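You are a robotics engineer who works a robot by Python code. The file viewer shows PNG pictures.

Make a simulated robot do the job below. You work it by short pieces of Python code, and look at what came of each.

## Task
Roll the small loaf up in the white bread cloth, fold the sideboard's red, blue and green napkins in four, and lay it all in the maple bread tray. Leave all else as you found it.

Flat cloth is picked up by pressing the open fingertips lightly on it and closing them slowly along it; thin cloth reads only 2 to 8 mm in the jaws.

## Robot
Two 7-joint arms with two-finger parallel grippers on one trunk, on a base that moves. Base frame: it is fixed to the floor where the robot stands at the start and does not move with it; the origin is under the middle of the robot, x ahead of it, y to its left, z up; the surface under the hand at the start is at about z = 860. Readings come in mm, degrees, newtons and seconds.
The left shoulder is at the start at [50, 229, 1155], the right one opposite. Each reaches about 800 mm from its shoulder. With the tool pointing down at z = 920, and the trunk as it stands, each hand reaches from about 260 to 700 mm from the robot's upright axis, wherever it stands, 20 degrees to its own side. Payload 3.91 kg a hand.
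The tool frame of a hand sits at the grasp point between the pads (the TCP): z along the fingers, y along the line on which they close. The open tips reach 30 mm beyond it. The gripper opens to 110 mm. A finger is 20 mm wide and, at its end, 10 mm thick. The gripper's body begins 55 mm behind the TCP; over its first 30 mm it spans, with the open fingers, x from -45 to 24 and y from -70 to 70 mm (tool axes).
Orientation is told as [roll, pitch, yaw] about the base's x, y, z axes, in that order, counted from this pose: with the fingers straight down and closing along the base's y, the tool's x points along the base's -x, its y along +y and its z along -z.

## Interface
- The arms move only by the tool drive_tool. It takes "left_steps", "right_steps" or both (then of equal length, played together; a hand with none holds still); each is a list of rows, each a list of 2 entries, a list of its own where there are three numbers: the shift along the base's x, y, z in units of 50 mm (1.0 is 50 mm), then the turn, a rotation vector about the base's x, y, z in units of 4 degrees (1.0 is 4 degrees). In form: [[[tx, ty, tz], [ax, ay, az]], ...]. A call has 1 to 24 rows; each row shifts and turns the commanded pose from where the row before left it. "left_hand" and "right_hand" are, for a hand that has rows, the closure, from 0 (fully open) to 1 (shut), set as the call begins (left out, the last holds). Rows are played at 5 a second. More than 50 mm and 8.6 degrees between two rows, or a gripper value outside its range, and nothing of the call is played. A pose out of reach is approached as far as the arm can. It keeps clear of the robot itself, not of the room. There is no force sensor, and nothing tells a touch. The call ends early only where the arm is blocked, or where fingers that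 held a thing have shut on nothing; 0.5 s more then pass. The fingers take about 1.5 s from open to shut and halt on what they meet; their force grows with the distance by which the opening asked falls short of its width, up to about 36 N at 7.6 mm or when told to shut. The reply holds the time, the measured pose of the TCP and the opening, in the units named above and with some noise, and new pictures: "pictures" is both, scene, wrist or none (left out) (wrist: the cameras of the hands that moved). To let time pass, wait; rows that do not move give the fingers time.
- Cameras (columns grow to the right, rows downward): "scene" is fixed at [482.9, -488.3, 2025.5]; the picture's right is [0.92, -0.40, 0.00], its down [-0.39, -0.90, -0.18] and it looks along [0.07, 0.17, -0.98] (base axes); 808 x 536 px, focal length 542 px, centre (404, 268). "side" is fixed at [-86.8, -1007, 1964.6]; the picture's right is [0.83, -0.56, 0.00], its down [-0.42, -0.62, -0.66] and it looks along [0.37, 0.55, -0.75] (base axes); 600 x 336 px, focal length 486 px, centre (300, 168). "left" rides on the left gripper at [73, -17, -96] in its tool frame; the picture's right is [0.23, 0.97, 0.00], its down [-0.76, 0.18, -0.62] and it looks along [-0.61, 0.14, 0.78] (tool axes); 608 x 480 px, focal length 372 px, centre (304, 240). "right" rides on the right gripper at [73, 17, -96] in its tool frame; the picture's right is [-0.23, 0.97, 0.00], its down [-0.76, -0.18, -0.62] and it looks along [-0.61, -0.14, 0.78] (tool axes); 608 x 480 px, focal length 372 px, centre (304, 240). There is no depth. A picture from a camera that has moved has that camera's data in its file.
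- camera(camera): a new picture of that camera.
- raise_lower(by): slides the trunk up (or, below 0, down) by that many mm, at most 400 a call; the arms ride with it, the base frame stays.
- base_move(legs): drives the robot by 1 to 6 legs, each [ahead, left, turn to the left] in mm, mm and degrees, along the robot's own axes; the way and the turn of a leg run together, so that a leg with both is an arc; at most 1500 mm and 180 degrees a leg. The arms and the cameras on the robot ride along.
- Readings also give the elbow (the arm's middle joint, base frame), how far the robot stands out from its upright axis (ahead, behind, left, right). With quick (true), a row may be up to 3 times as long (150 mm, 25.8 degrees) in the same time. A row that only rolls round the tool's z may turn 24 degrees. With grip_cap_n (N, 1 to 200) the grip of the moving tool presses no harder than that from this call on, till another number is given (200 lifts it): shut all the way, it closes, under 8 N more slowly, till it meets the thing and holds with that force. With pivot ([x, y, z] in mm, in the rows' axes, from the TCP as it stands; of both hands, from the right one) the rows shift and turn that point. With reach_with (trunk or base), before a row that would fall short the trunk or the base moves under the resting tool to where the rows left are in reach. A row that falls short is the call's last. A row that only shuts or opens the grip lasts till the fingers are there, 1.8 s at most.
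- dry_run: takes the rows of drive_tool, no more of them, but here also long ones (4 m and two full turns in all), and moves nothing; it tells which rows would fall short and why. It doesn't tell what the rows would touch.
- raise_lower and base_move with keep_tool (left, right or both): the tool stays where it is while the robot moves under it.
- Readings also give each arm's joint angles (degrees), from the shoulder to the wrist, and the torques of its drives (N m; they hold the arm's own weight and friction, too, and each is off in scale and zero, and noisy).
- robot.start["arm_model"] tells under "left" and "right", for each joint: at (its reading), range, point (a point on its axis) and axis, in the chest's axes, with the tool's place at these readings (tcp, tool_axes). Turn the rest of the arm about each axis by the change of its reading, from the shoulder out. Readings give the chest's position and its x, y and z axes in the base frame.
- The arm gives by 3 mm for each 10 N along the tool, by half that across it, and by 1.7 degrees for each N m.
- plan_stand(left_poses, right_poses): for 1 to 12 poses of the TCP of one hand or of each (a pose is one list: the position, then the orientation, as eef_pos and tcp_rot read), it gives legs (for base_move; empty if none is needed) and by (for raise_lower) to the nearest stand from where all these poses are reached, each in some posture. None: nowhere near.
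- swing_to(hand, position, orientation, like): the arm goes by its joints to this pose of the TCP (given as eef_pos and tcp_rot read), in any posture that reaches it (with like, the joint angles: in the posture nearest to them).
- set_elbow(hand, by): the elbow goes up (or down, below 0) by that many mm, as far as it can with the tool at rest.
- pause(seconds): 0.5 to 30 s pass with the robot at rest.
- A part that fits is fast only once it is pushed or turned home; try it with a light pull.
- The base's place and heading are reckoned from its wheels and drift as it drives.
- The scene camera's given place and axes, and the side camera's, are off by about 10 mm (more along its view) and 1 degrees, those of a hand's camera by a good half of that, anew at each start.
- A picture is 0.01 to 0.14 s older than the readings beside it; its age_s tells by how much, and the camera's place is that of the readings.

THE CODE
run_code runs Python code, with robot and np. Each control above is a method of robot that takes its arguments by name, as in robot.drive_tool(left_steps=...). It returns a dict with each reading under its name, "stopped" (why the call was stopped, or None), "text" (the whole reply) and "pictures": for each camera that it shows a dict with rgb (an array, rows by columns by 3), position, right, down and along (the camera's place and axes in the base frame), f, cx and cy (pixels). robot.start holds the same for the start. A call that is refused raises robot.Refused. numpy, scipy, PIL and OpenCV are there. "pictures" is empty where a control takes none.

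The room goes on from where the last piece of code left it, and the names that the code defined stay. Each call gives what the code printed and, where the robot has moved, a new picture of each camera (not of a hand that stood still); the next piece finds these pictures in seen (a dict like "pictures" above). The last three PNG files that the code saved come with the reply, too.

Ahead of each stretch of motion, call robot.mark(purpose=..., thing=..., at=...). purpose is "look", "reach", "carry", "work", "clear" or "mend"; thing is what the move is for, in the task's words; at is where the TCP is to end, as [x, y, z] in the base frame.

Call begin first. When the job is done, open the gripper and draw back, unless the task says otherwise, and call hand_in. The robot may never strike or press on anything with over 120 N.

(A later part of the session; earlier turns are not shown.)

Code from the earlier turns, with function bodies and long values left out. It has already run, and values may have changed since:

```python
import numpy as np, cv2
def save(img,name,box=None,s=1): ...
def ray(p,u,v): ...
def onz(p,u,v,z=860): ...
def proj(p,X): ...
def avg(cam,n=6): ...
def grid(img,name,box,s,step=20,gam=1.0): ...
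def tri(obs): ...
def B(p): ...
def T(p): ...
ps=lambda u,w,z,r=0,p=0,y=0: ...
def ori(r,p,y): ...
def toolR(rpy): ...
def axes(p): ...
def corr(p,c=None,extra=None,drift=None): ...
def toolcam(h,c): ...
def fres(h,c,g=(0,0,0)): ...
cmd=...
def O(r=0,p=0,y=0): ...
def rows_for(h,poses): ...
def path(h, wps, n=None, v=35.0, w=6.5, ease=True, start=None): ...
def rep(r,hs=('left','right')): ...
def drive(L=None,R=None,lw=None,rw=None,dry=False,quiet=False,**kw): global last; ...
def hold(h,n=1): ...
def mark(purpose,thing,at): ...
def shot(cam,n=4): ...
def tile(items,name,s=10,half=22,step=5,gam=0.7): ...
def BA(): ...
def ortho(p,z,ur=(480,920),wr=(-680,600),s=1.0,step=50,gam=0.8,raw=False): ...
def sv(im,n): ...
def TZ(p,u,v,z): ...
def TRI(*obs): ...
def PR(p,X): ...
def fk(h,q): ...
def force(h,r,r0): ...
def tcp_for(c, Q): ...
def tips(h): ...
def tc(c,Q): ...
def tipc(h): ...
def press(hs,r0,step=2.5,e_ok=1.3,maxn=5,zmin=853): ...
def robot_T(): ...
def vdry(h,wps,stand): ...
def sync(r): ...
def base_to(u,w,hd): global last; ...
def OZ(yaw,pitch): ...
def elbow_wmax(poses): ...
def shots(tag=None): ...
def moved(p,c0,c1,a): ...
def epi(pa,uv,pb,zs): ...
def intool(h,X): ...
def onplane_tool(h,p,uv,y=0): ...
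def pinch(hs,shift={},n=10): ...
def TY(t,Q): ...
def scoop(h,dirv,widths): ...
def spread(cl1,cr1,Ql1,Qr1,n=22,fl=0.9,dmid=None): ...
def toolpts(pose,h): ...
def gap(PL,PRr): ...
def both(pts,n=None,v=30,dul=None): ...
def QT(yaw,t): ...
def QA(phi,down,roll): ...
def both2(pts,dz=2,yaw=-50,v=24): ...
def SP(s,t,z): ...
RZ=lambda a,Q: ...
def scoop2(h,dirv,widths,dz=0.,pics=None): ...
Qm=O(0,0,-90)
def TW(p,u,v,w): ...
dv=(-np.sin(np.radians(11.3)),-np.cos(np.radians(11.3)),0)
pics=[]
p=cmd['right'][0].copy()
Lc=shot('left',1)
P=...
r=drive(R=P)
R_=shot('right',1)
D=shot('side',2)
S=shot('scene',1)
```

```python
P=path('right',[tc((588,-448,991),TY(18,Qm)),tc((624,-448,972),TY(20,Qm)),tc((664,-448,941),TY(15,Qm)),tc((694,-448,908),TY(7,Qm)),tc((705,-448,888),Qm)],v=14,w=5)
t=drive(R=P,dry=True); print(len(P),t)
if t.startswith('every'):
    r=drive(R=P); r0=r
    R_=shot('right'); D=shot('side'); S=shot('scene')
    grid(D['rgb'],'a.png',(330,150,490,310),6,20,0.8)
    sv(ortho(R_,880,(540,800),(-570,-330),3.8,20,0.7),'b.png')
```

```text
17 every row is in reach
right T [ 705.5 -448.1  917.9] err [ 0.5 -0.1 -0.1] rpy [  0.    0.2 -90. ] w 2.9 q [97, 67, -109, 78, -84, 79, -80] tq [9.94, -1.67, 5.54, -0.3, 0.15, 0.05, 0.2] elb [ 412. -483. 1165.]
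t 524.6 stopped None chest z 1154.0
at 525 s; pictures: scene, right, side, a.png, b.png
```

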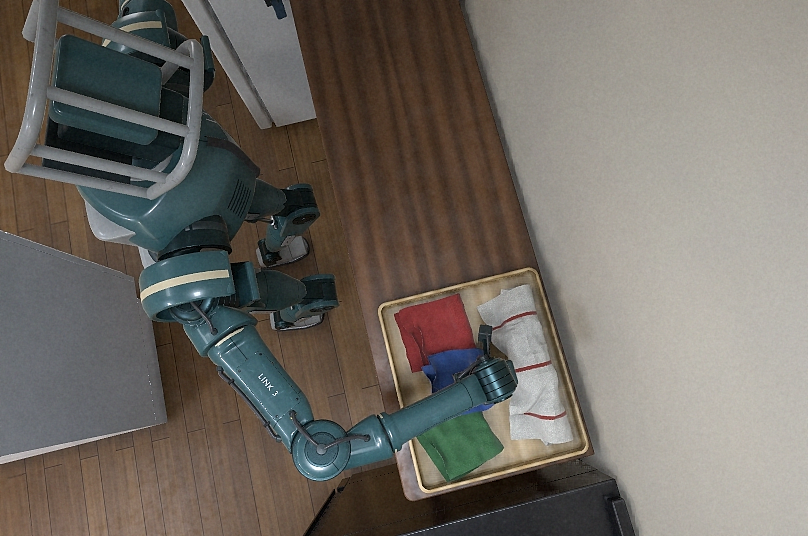

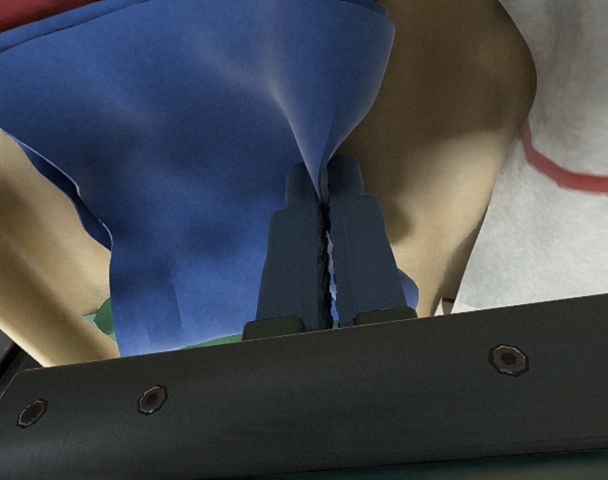

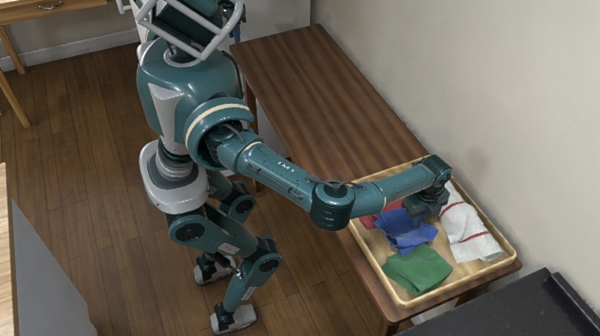

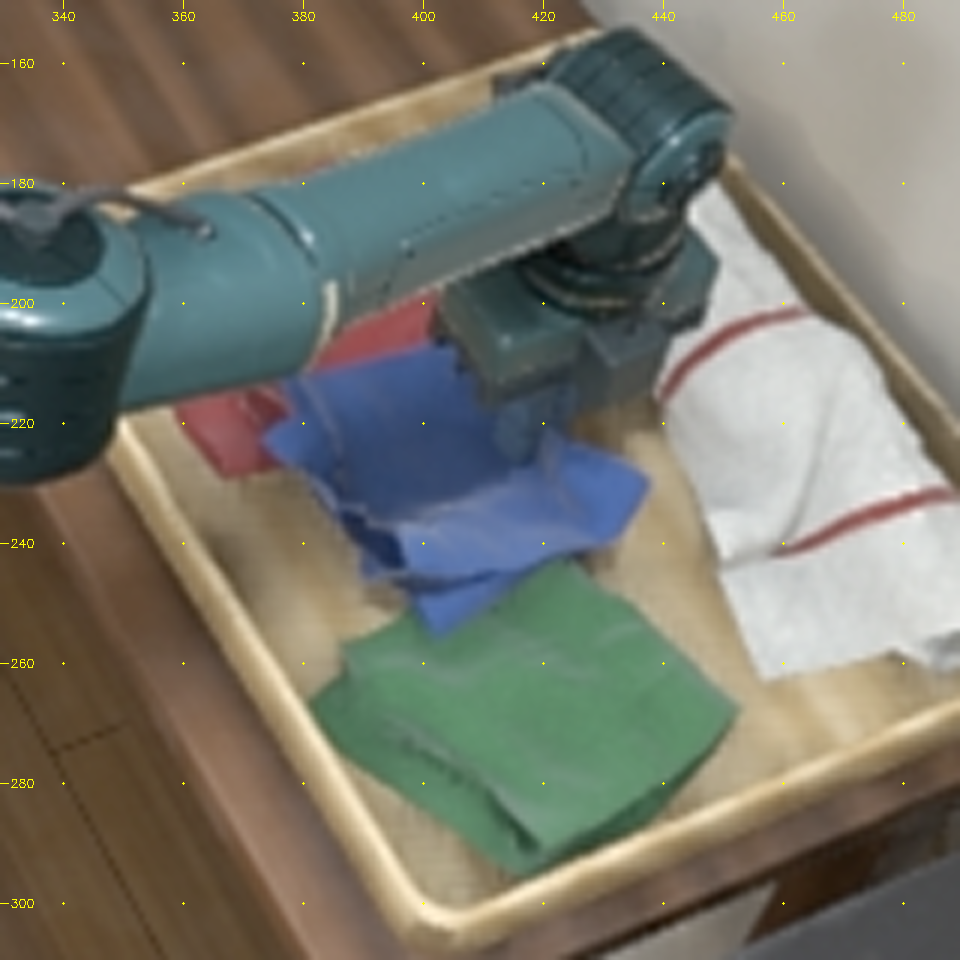

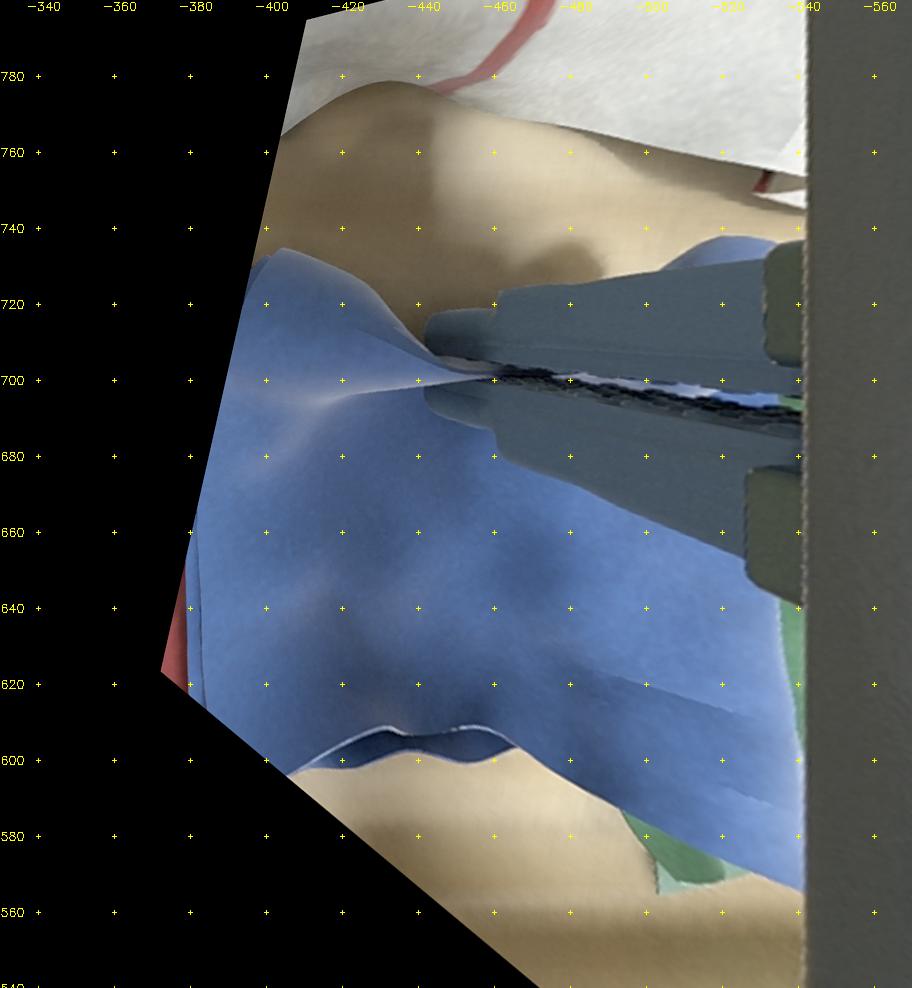

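```python
r=drive(R=path('right',[tc((706,-448,877),Qm)],n=2),quiet=True)
mark('clear','blue napkin',(700,-420,975))
p=cmd['right'][0].copy()
r=drive(R=path('right',[(p+[10,0,0],None)],n=3,ease=False),rw=46,grip_cap_n=200)
R1=shot('right',3); D=shot('side')
grid(D['rgb'],'a.png',(330,150,490,310),6,20,0.8)
grid(R1['rgb'],'b.png',(0,0,560,380),2,40,0.7)
```

```text
right T [ 716.2 -448.3  906.3] err [ 0.2 -0.3 -0.7] rpy [ -0.1   0.3 -90. ] w 45.8 q [95, 64, -109, 75, -84, 77, -81] tq [9.84, -1.15, 5.59, -0.41, 0.17, -0.07, 0.15] elb [ 424. -477. 1161.]
t 526.4 stopped None chest z 1154.0
at 526 s; pictures: scene, right, side, a.png, b.png
```

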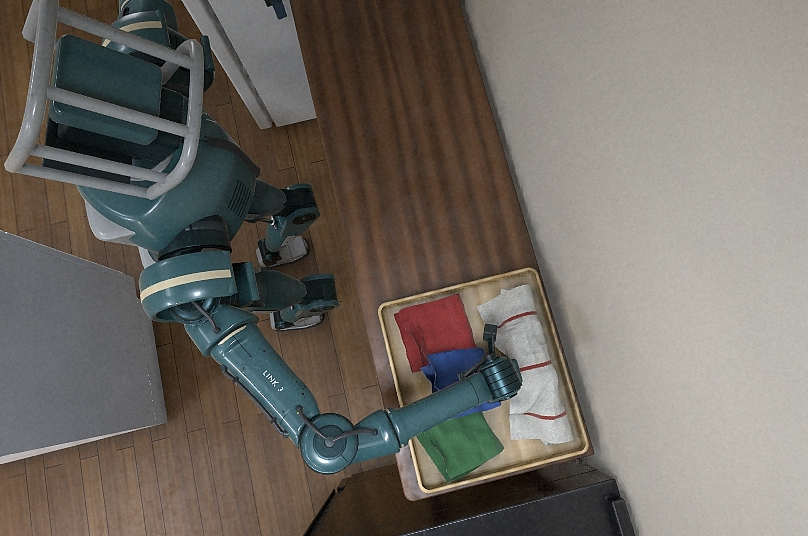

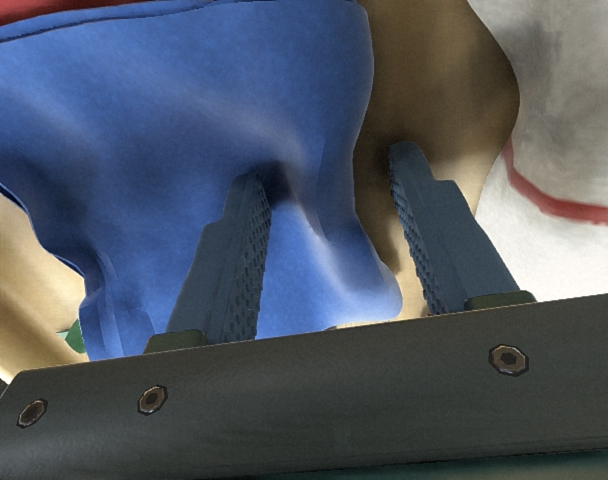

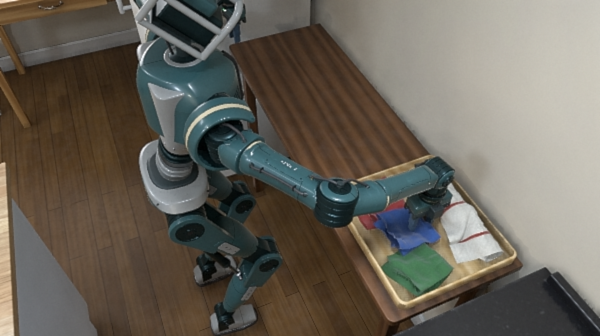

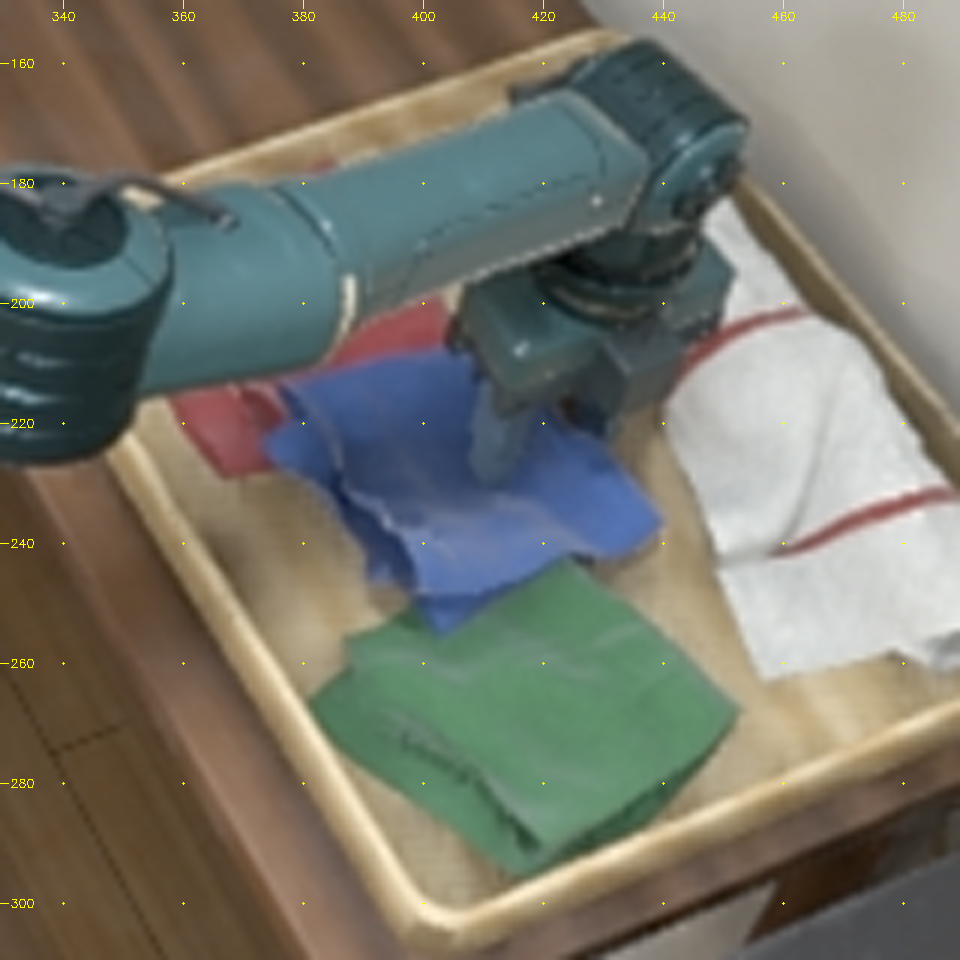

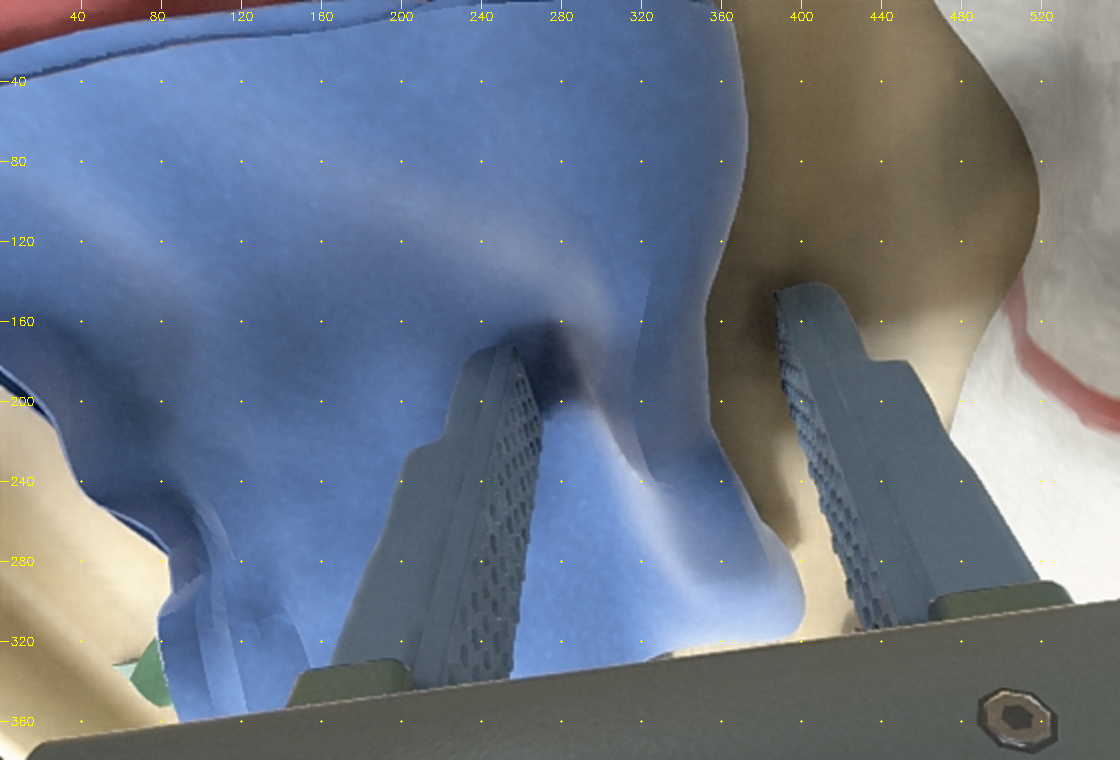

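```python
p=cmd['right'][0].copy()
r=drive(R=path('right',[(p+[0,0,28],None),((700,-400,985),None)],n=6))
R_=shot('right',6); D=shot('side',8); S=shot('scene',6)
grid(R_['rgb'],'a.png',(60,20,520,340),2.4,20,0.65)
grid(D['rgb'],'b.png',(350,185,470,305),8,10,0.8)
sv(ortho(R_,885,(550,790),(-560,-340),4.2,20,0.65),'c.png')
```

```text
right T [ 699.9 -400.8  984.9] err [-0.1 -0.8 -0.1] rpy [  0.1   0.  -90. ] w 45.8 q [104, 67, -104, 87, -85, 88, -70] tq [10.1, -2.56, 6.03, -0.09, 0.2, 0.1, 0.14] elb [ 410. -482. 1182.]
t 528.0 stopped None chest z 1154.0
at 528 s; pictures: scene, right, side, a.png, b.png, c.png
```

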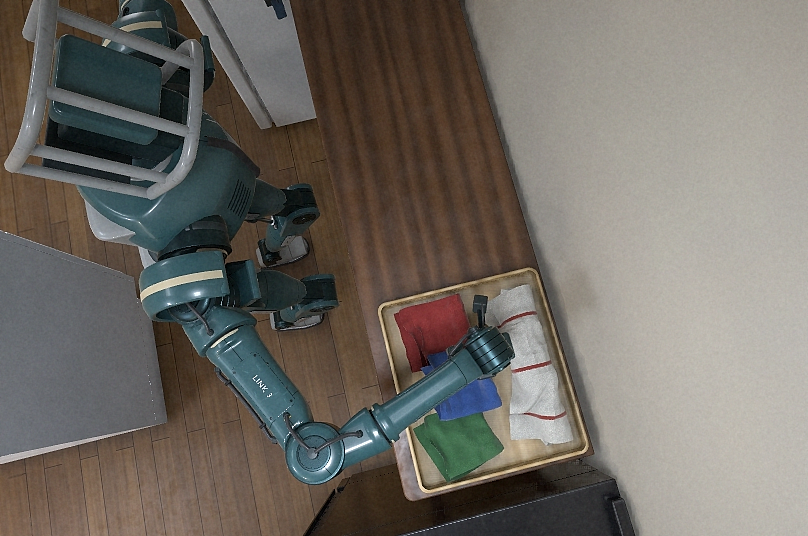

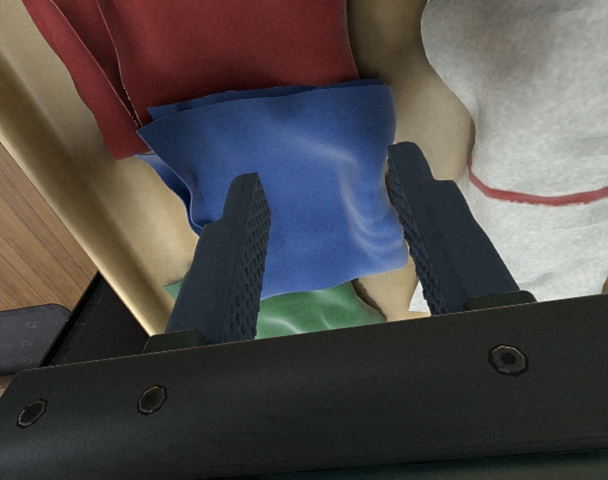

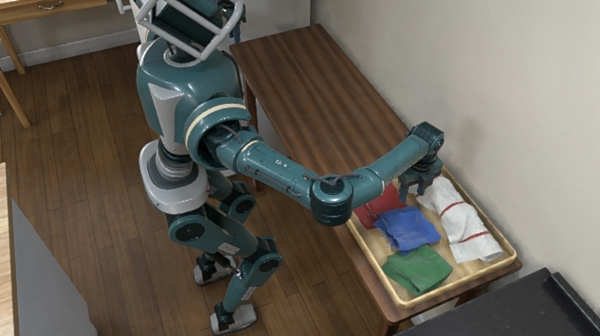

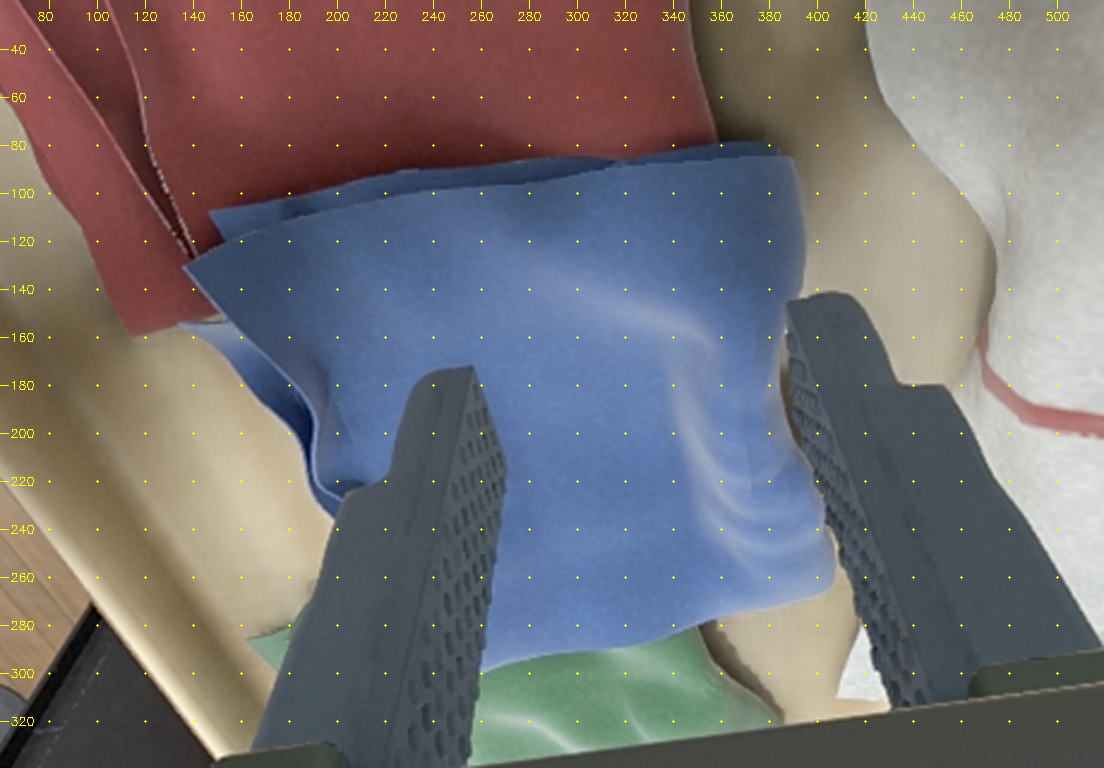

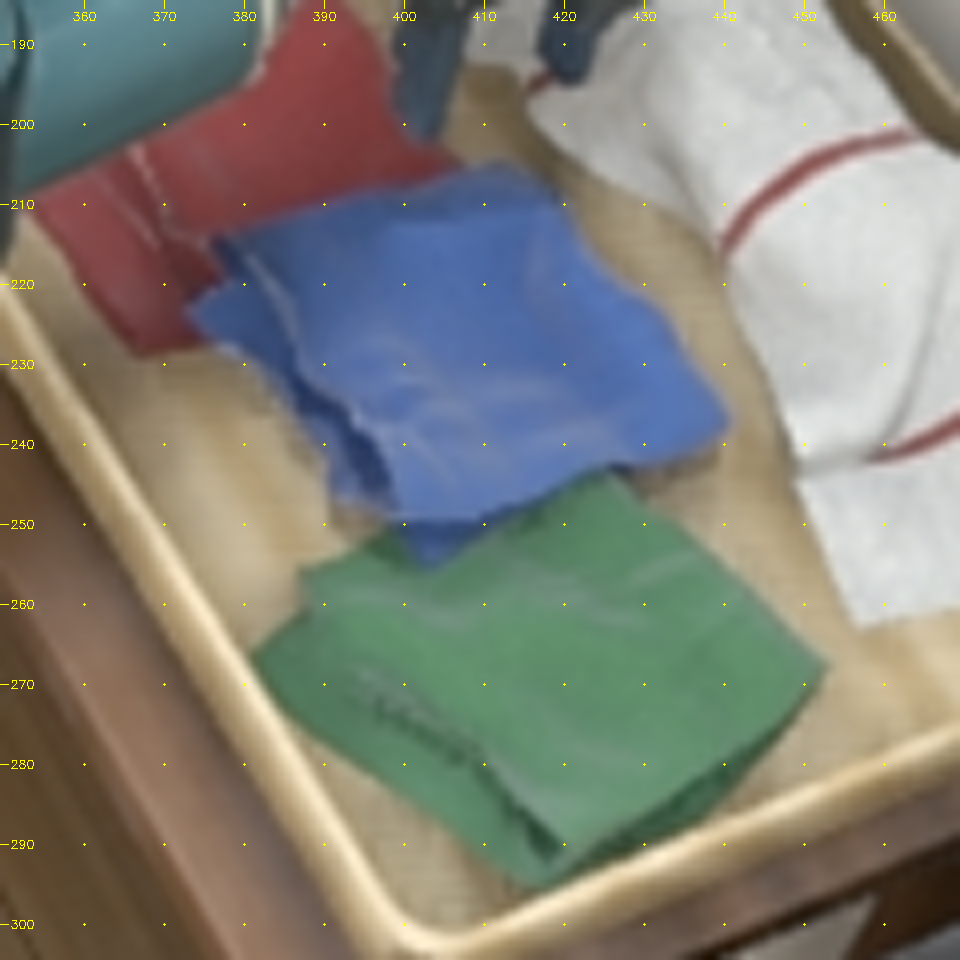

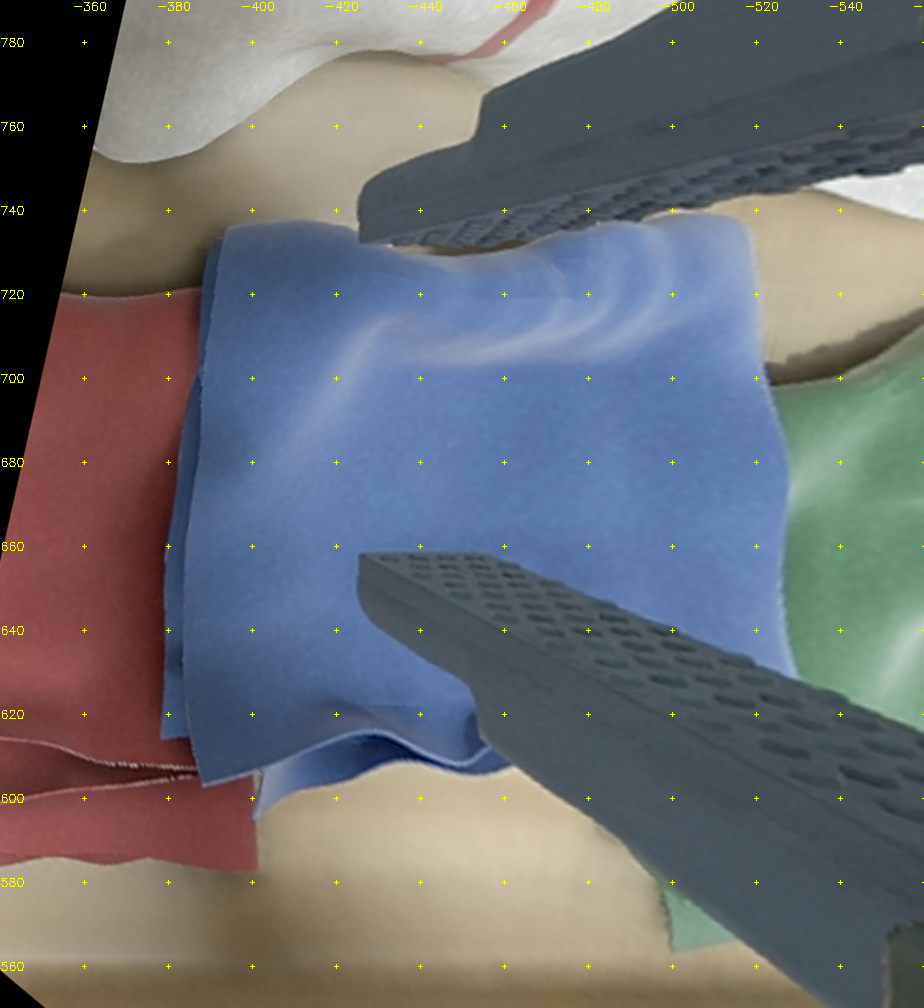

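```python
print('L top corner',TRI((R_,(136,130)),(S,(428,356))),TRI((R_,(136,130)),(D,(377,214))))
print('poking corner',TRI((R_,(133,154)),(D,(372.5,223))))
print('spine left',TRI((R_,(390,86)),(D,(414,205.5))))
print('spine right',TRI((R_,(406,262)),(D,(440.5,238))))
grid(S['rgb'],'a.png',(385,325,525,490),6,20,0.7)
print('right corner',TRI((S,(440,421)),(D,(403,255.5))))
```

```text
L top corner (array([ 619. , -379.7,  913.4]), [array([0.5, 0.4]), array([-0.1, -0.1])]) (array([ 614.3, -384.4,  902.3]), [array([4.7, 2.5]), array([-0.8, -0.4])])
poking corner (array([ 596.5, -399.1,  888. ]), [array([0.1, 0.1]), array([-0., -0.])])
spine left (array([ 734. , -393. ,  886.8]), [array([-3.8, -1.2]), array([ 0.7, -0.1])])
spine right (array([ 737.4, -511.5,  887.9]), [array([0.2, 0.1]), array([-0.,  0.])])
right corner (array([ 615.4, -514.8,  887.1]), [array([2.1, 1. ]), array([-1.8, -0.3])])
at 528 s; pictures: a.png
```

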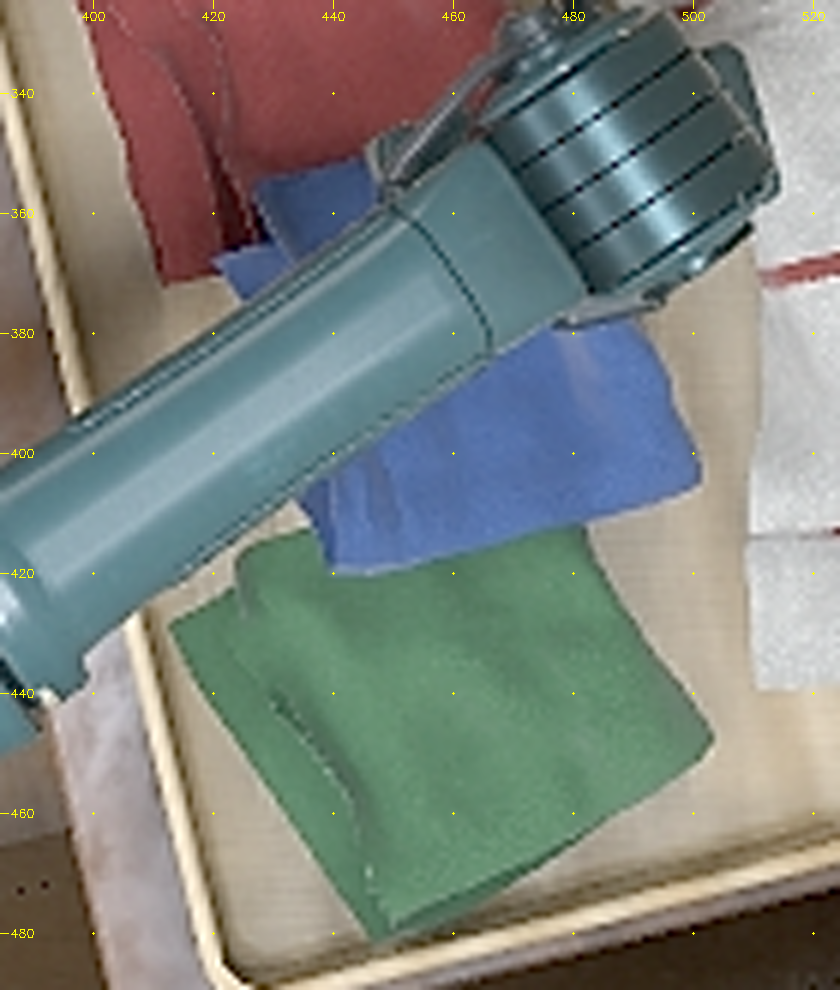

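```python
mark('clear','maple bread tray',(480,-200,1040))
P=path('right',[((640,-340,1025),O(0,0,-80)),((480,-200,1040),O(0,0,-55))],v=38)
t=drive(R=P,dry=True); print(len(P),t)
r=drive(R=P,L=hold('left',1),rw=110,lw=110)
S=shot('scene',10); D=shot('side',10)
sv(ortho(S,880,(510,920),(-670,-220),2.4,50,0.85),'a.png')
grid(D['rgb'],'b.png',(320,140,530,315),5,20,0.85)
```

```text
11 right hand would fall short: row 11 (row 11: joint 4 at its end (1 is at the shoulder); short by 10.0 mm and 1.0 degrees; the last pose is in reach with the trunk moved by -50.0 mm; with reach_with the robot looks for a place from which the rows are in reach)
left T [ 489.1  400.7 1031.2] err [-0.9  0.7  1.2] rpy [-0.2  0.   9.9] w 109.9 q [116, 99, -98, 135, 100, -105, 48] tq [3.29, -5.35, 6.13, -1.21, 0.1, -0.04, -0.03] elb [ 249.  563. 1138.]
right T [ 488.  -205.4 1039.7] err [ 8.  -5.4 -0.3] rpy [ -0.1  -0.3 -56.2] w 109.9 q [117, 69, -98, 144, -71, 93, -50] tq [5.45, -2.35, 3.82, -1.38, 0.17, 0.06, 0.18] elb [ 389. -488. 1209.]
t 530.4 stopped None chest z 1153.4
at 530 s; pictures: scene, right, left, side, a.png, b.png
```

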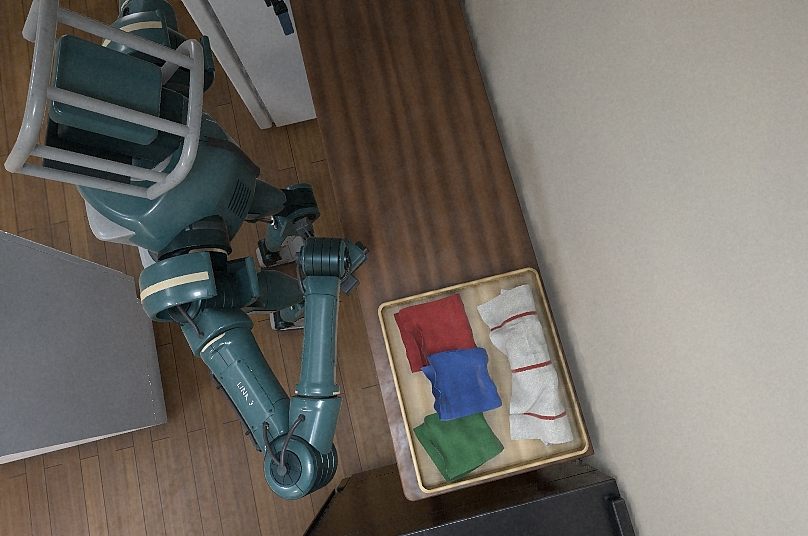

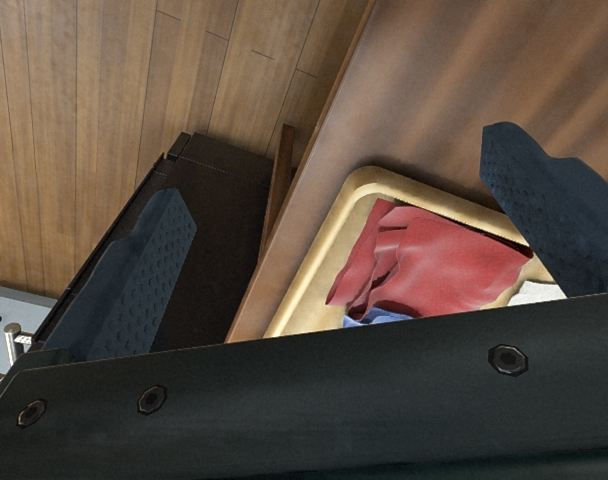

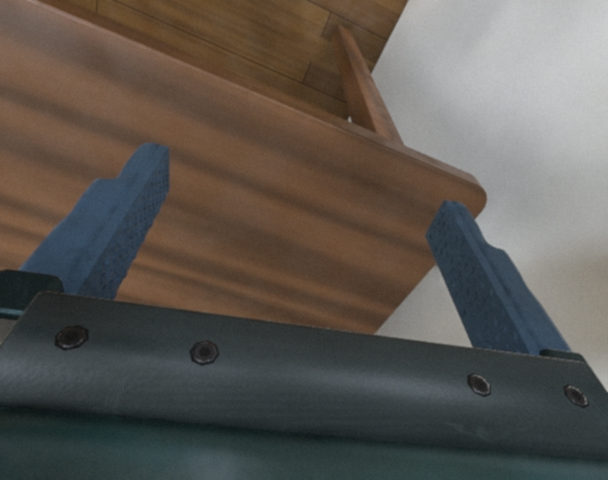

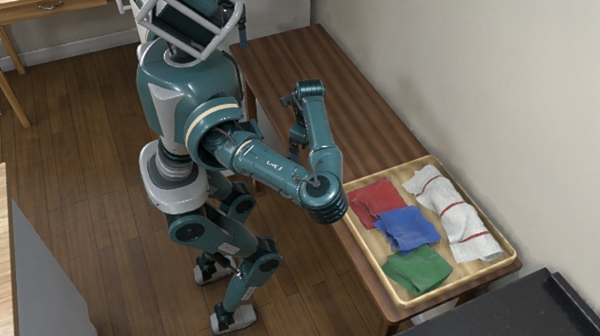

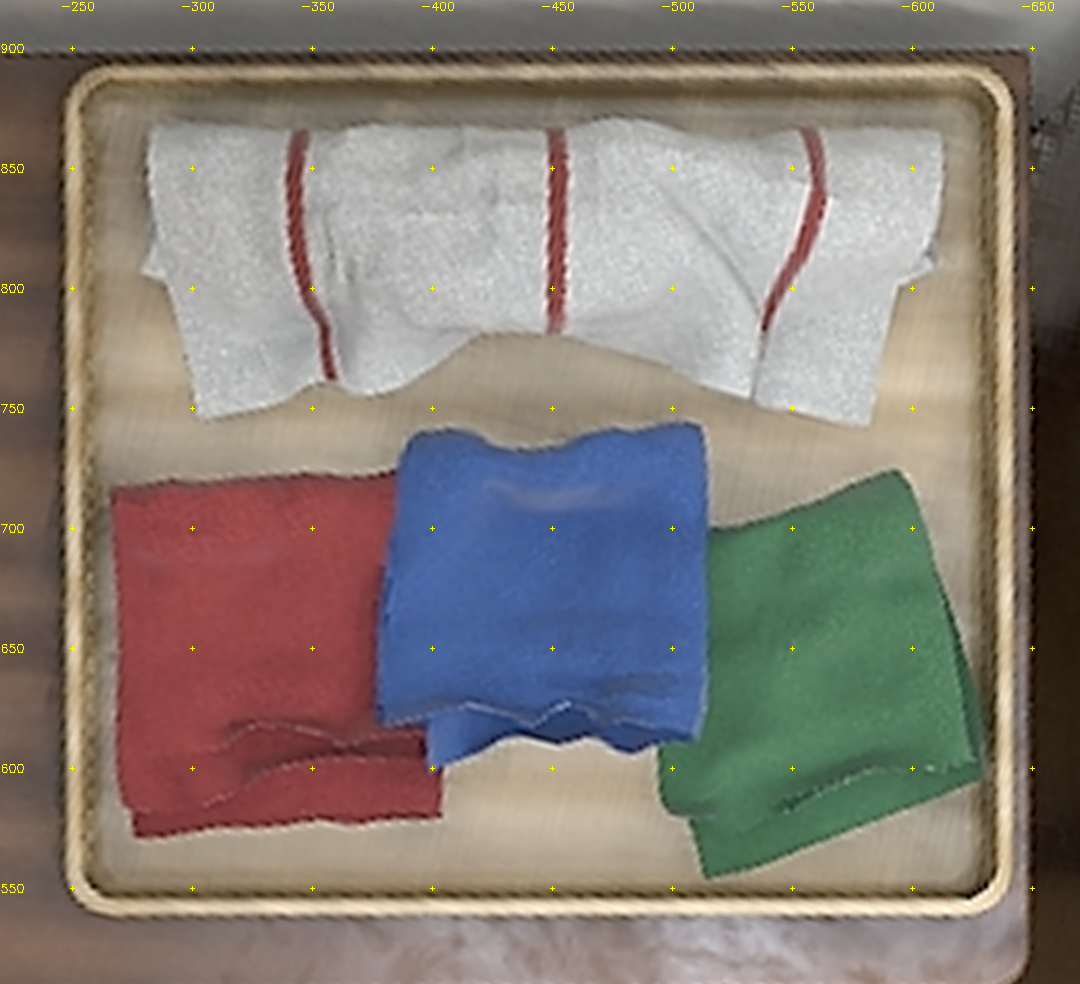

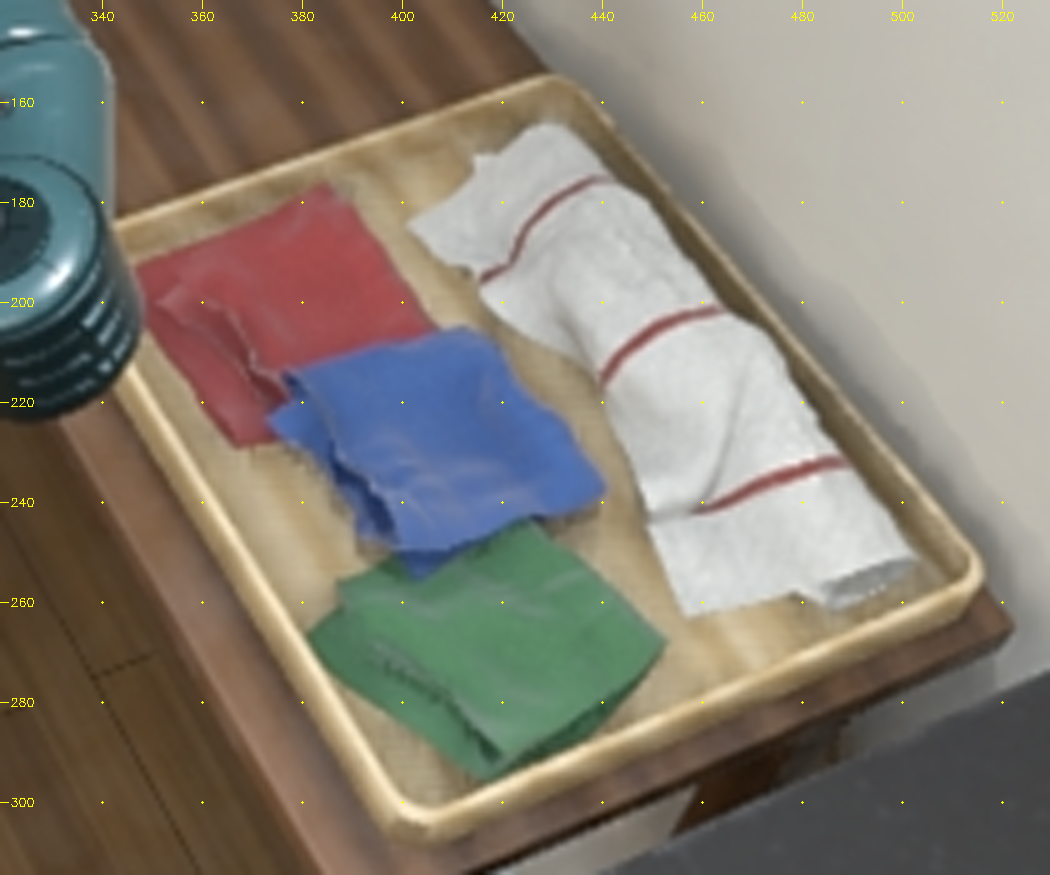

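```python
r=robot.pause(seconds=3)
S2=shot('scene',6); D2=shot('side',6)
d=np.abs(S2['rgb'].astype(float)-S['rgb'].astype(float))[265:500,375:595].mean(2)
print('change in tray over 3 s: mean',d.mean().round(2),'99.9%',np.percentile(d,99.9).round(1))
p0=robot.start['pictures']
sv(np.vstack([p0['scene']['rgb'],S2['rgb']]).astype(np.uint8),'a.png')
sv(np.vstack([p0['side']['rgb'],D2['rgb']]).astype(np.uint8),'b.png')
```

```text
change in tray over 3 s: mean 1.03 99.9% 4.0
at 533 s; pictures: scene, side, a.png, b.png
```

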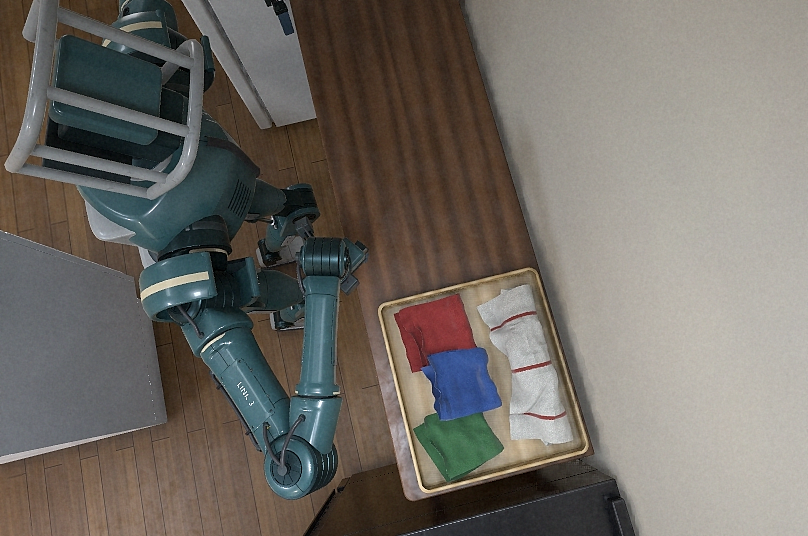

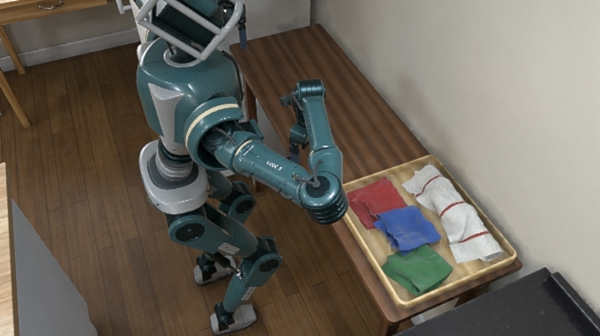

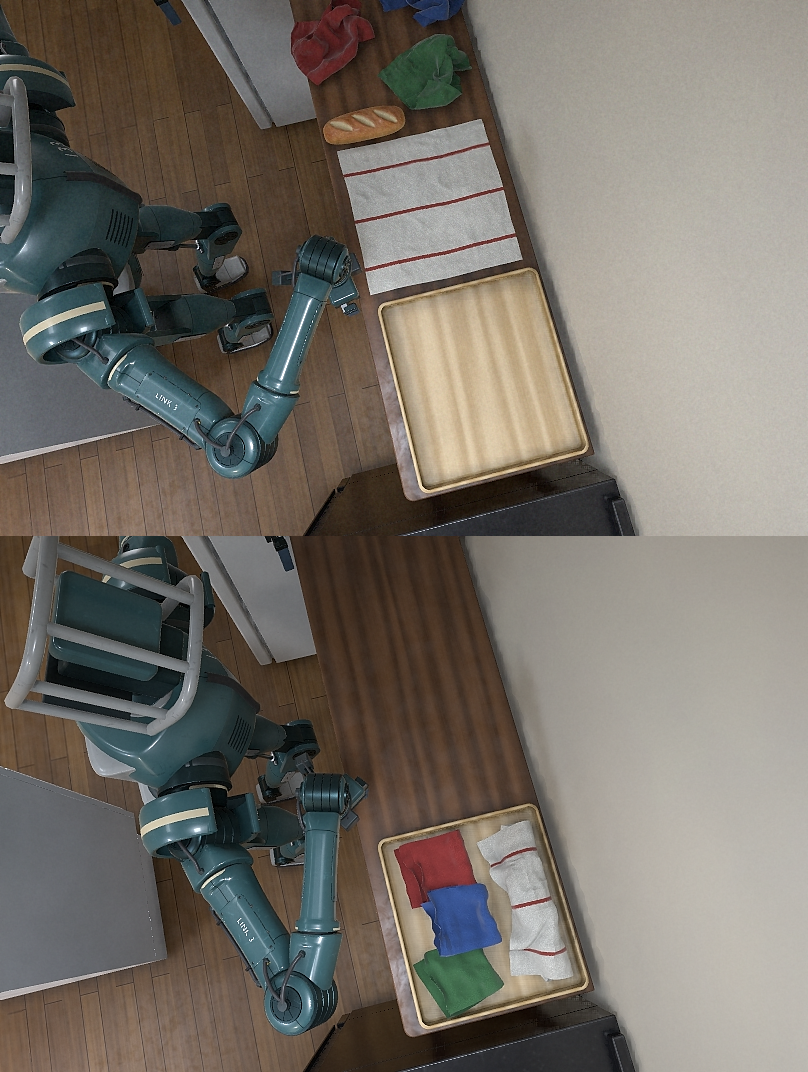

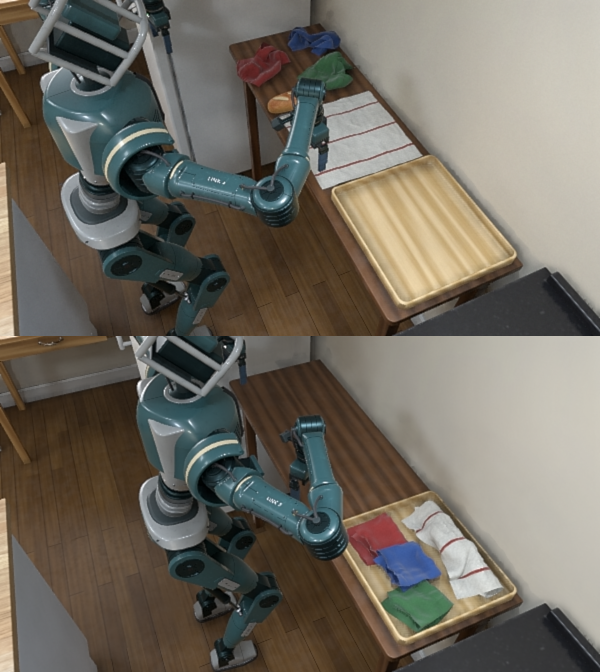

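Request:
hand_in()

```text
Handed in.
```

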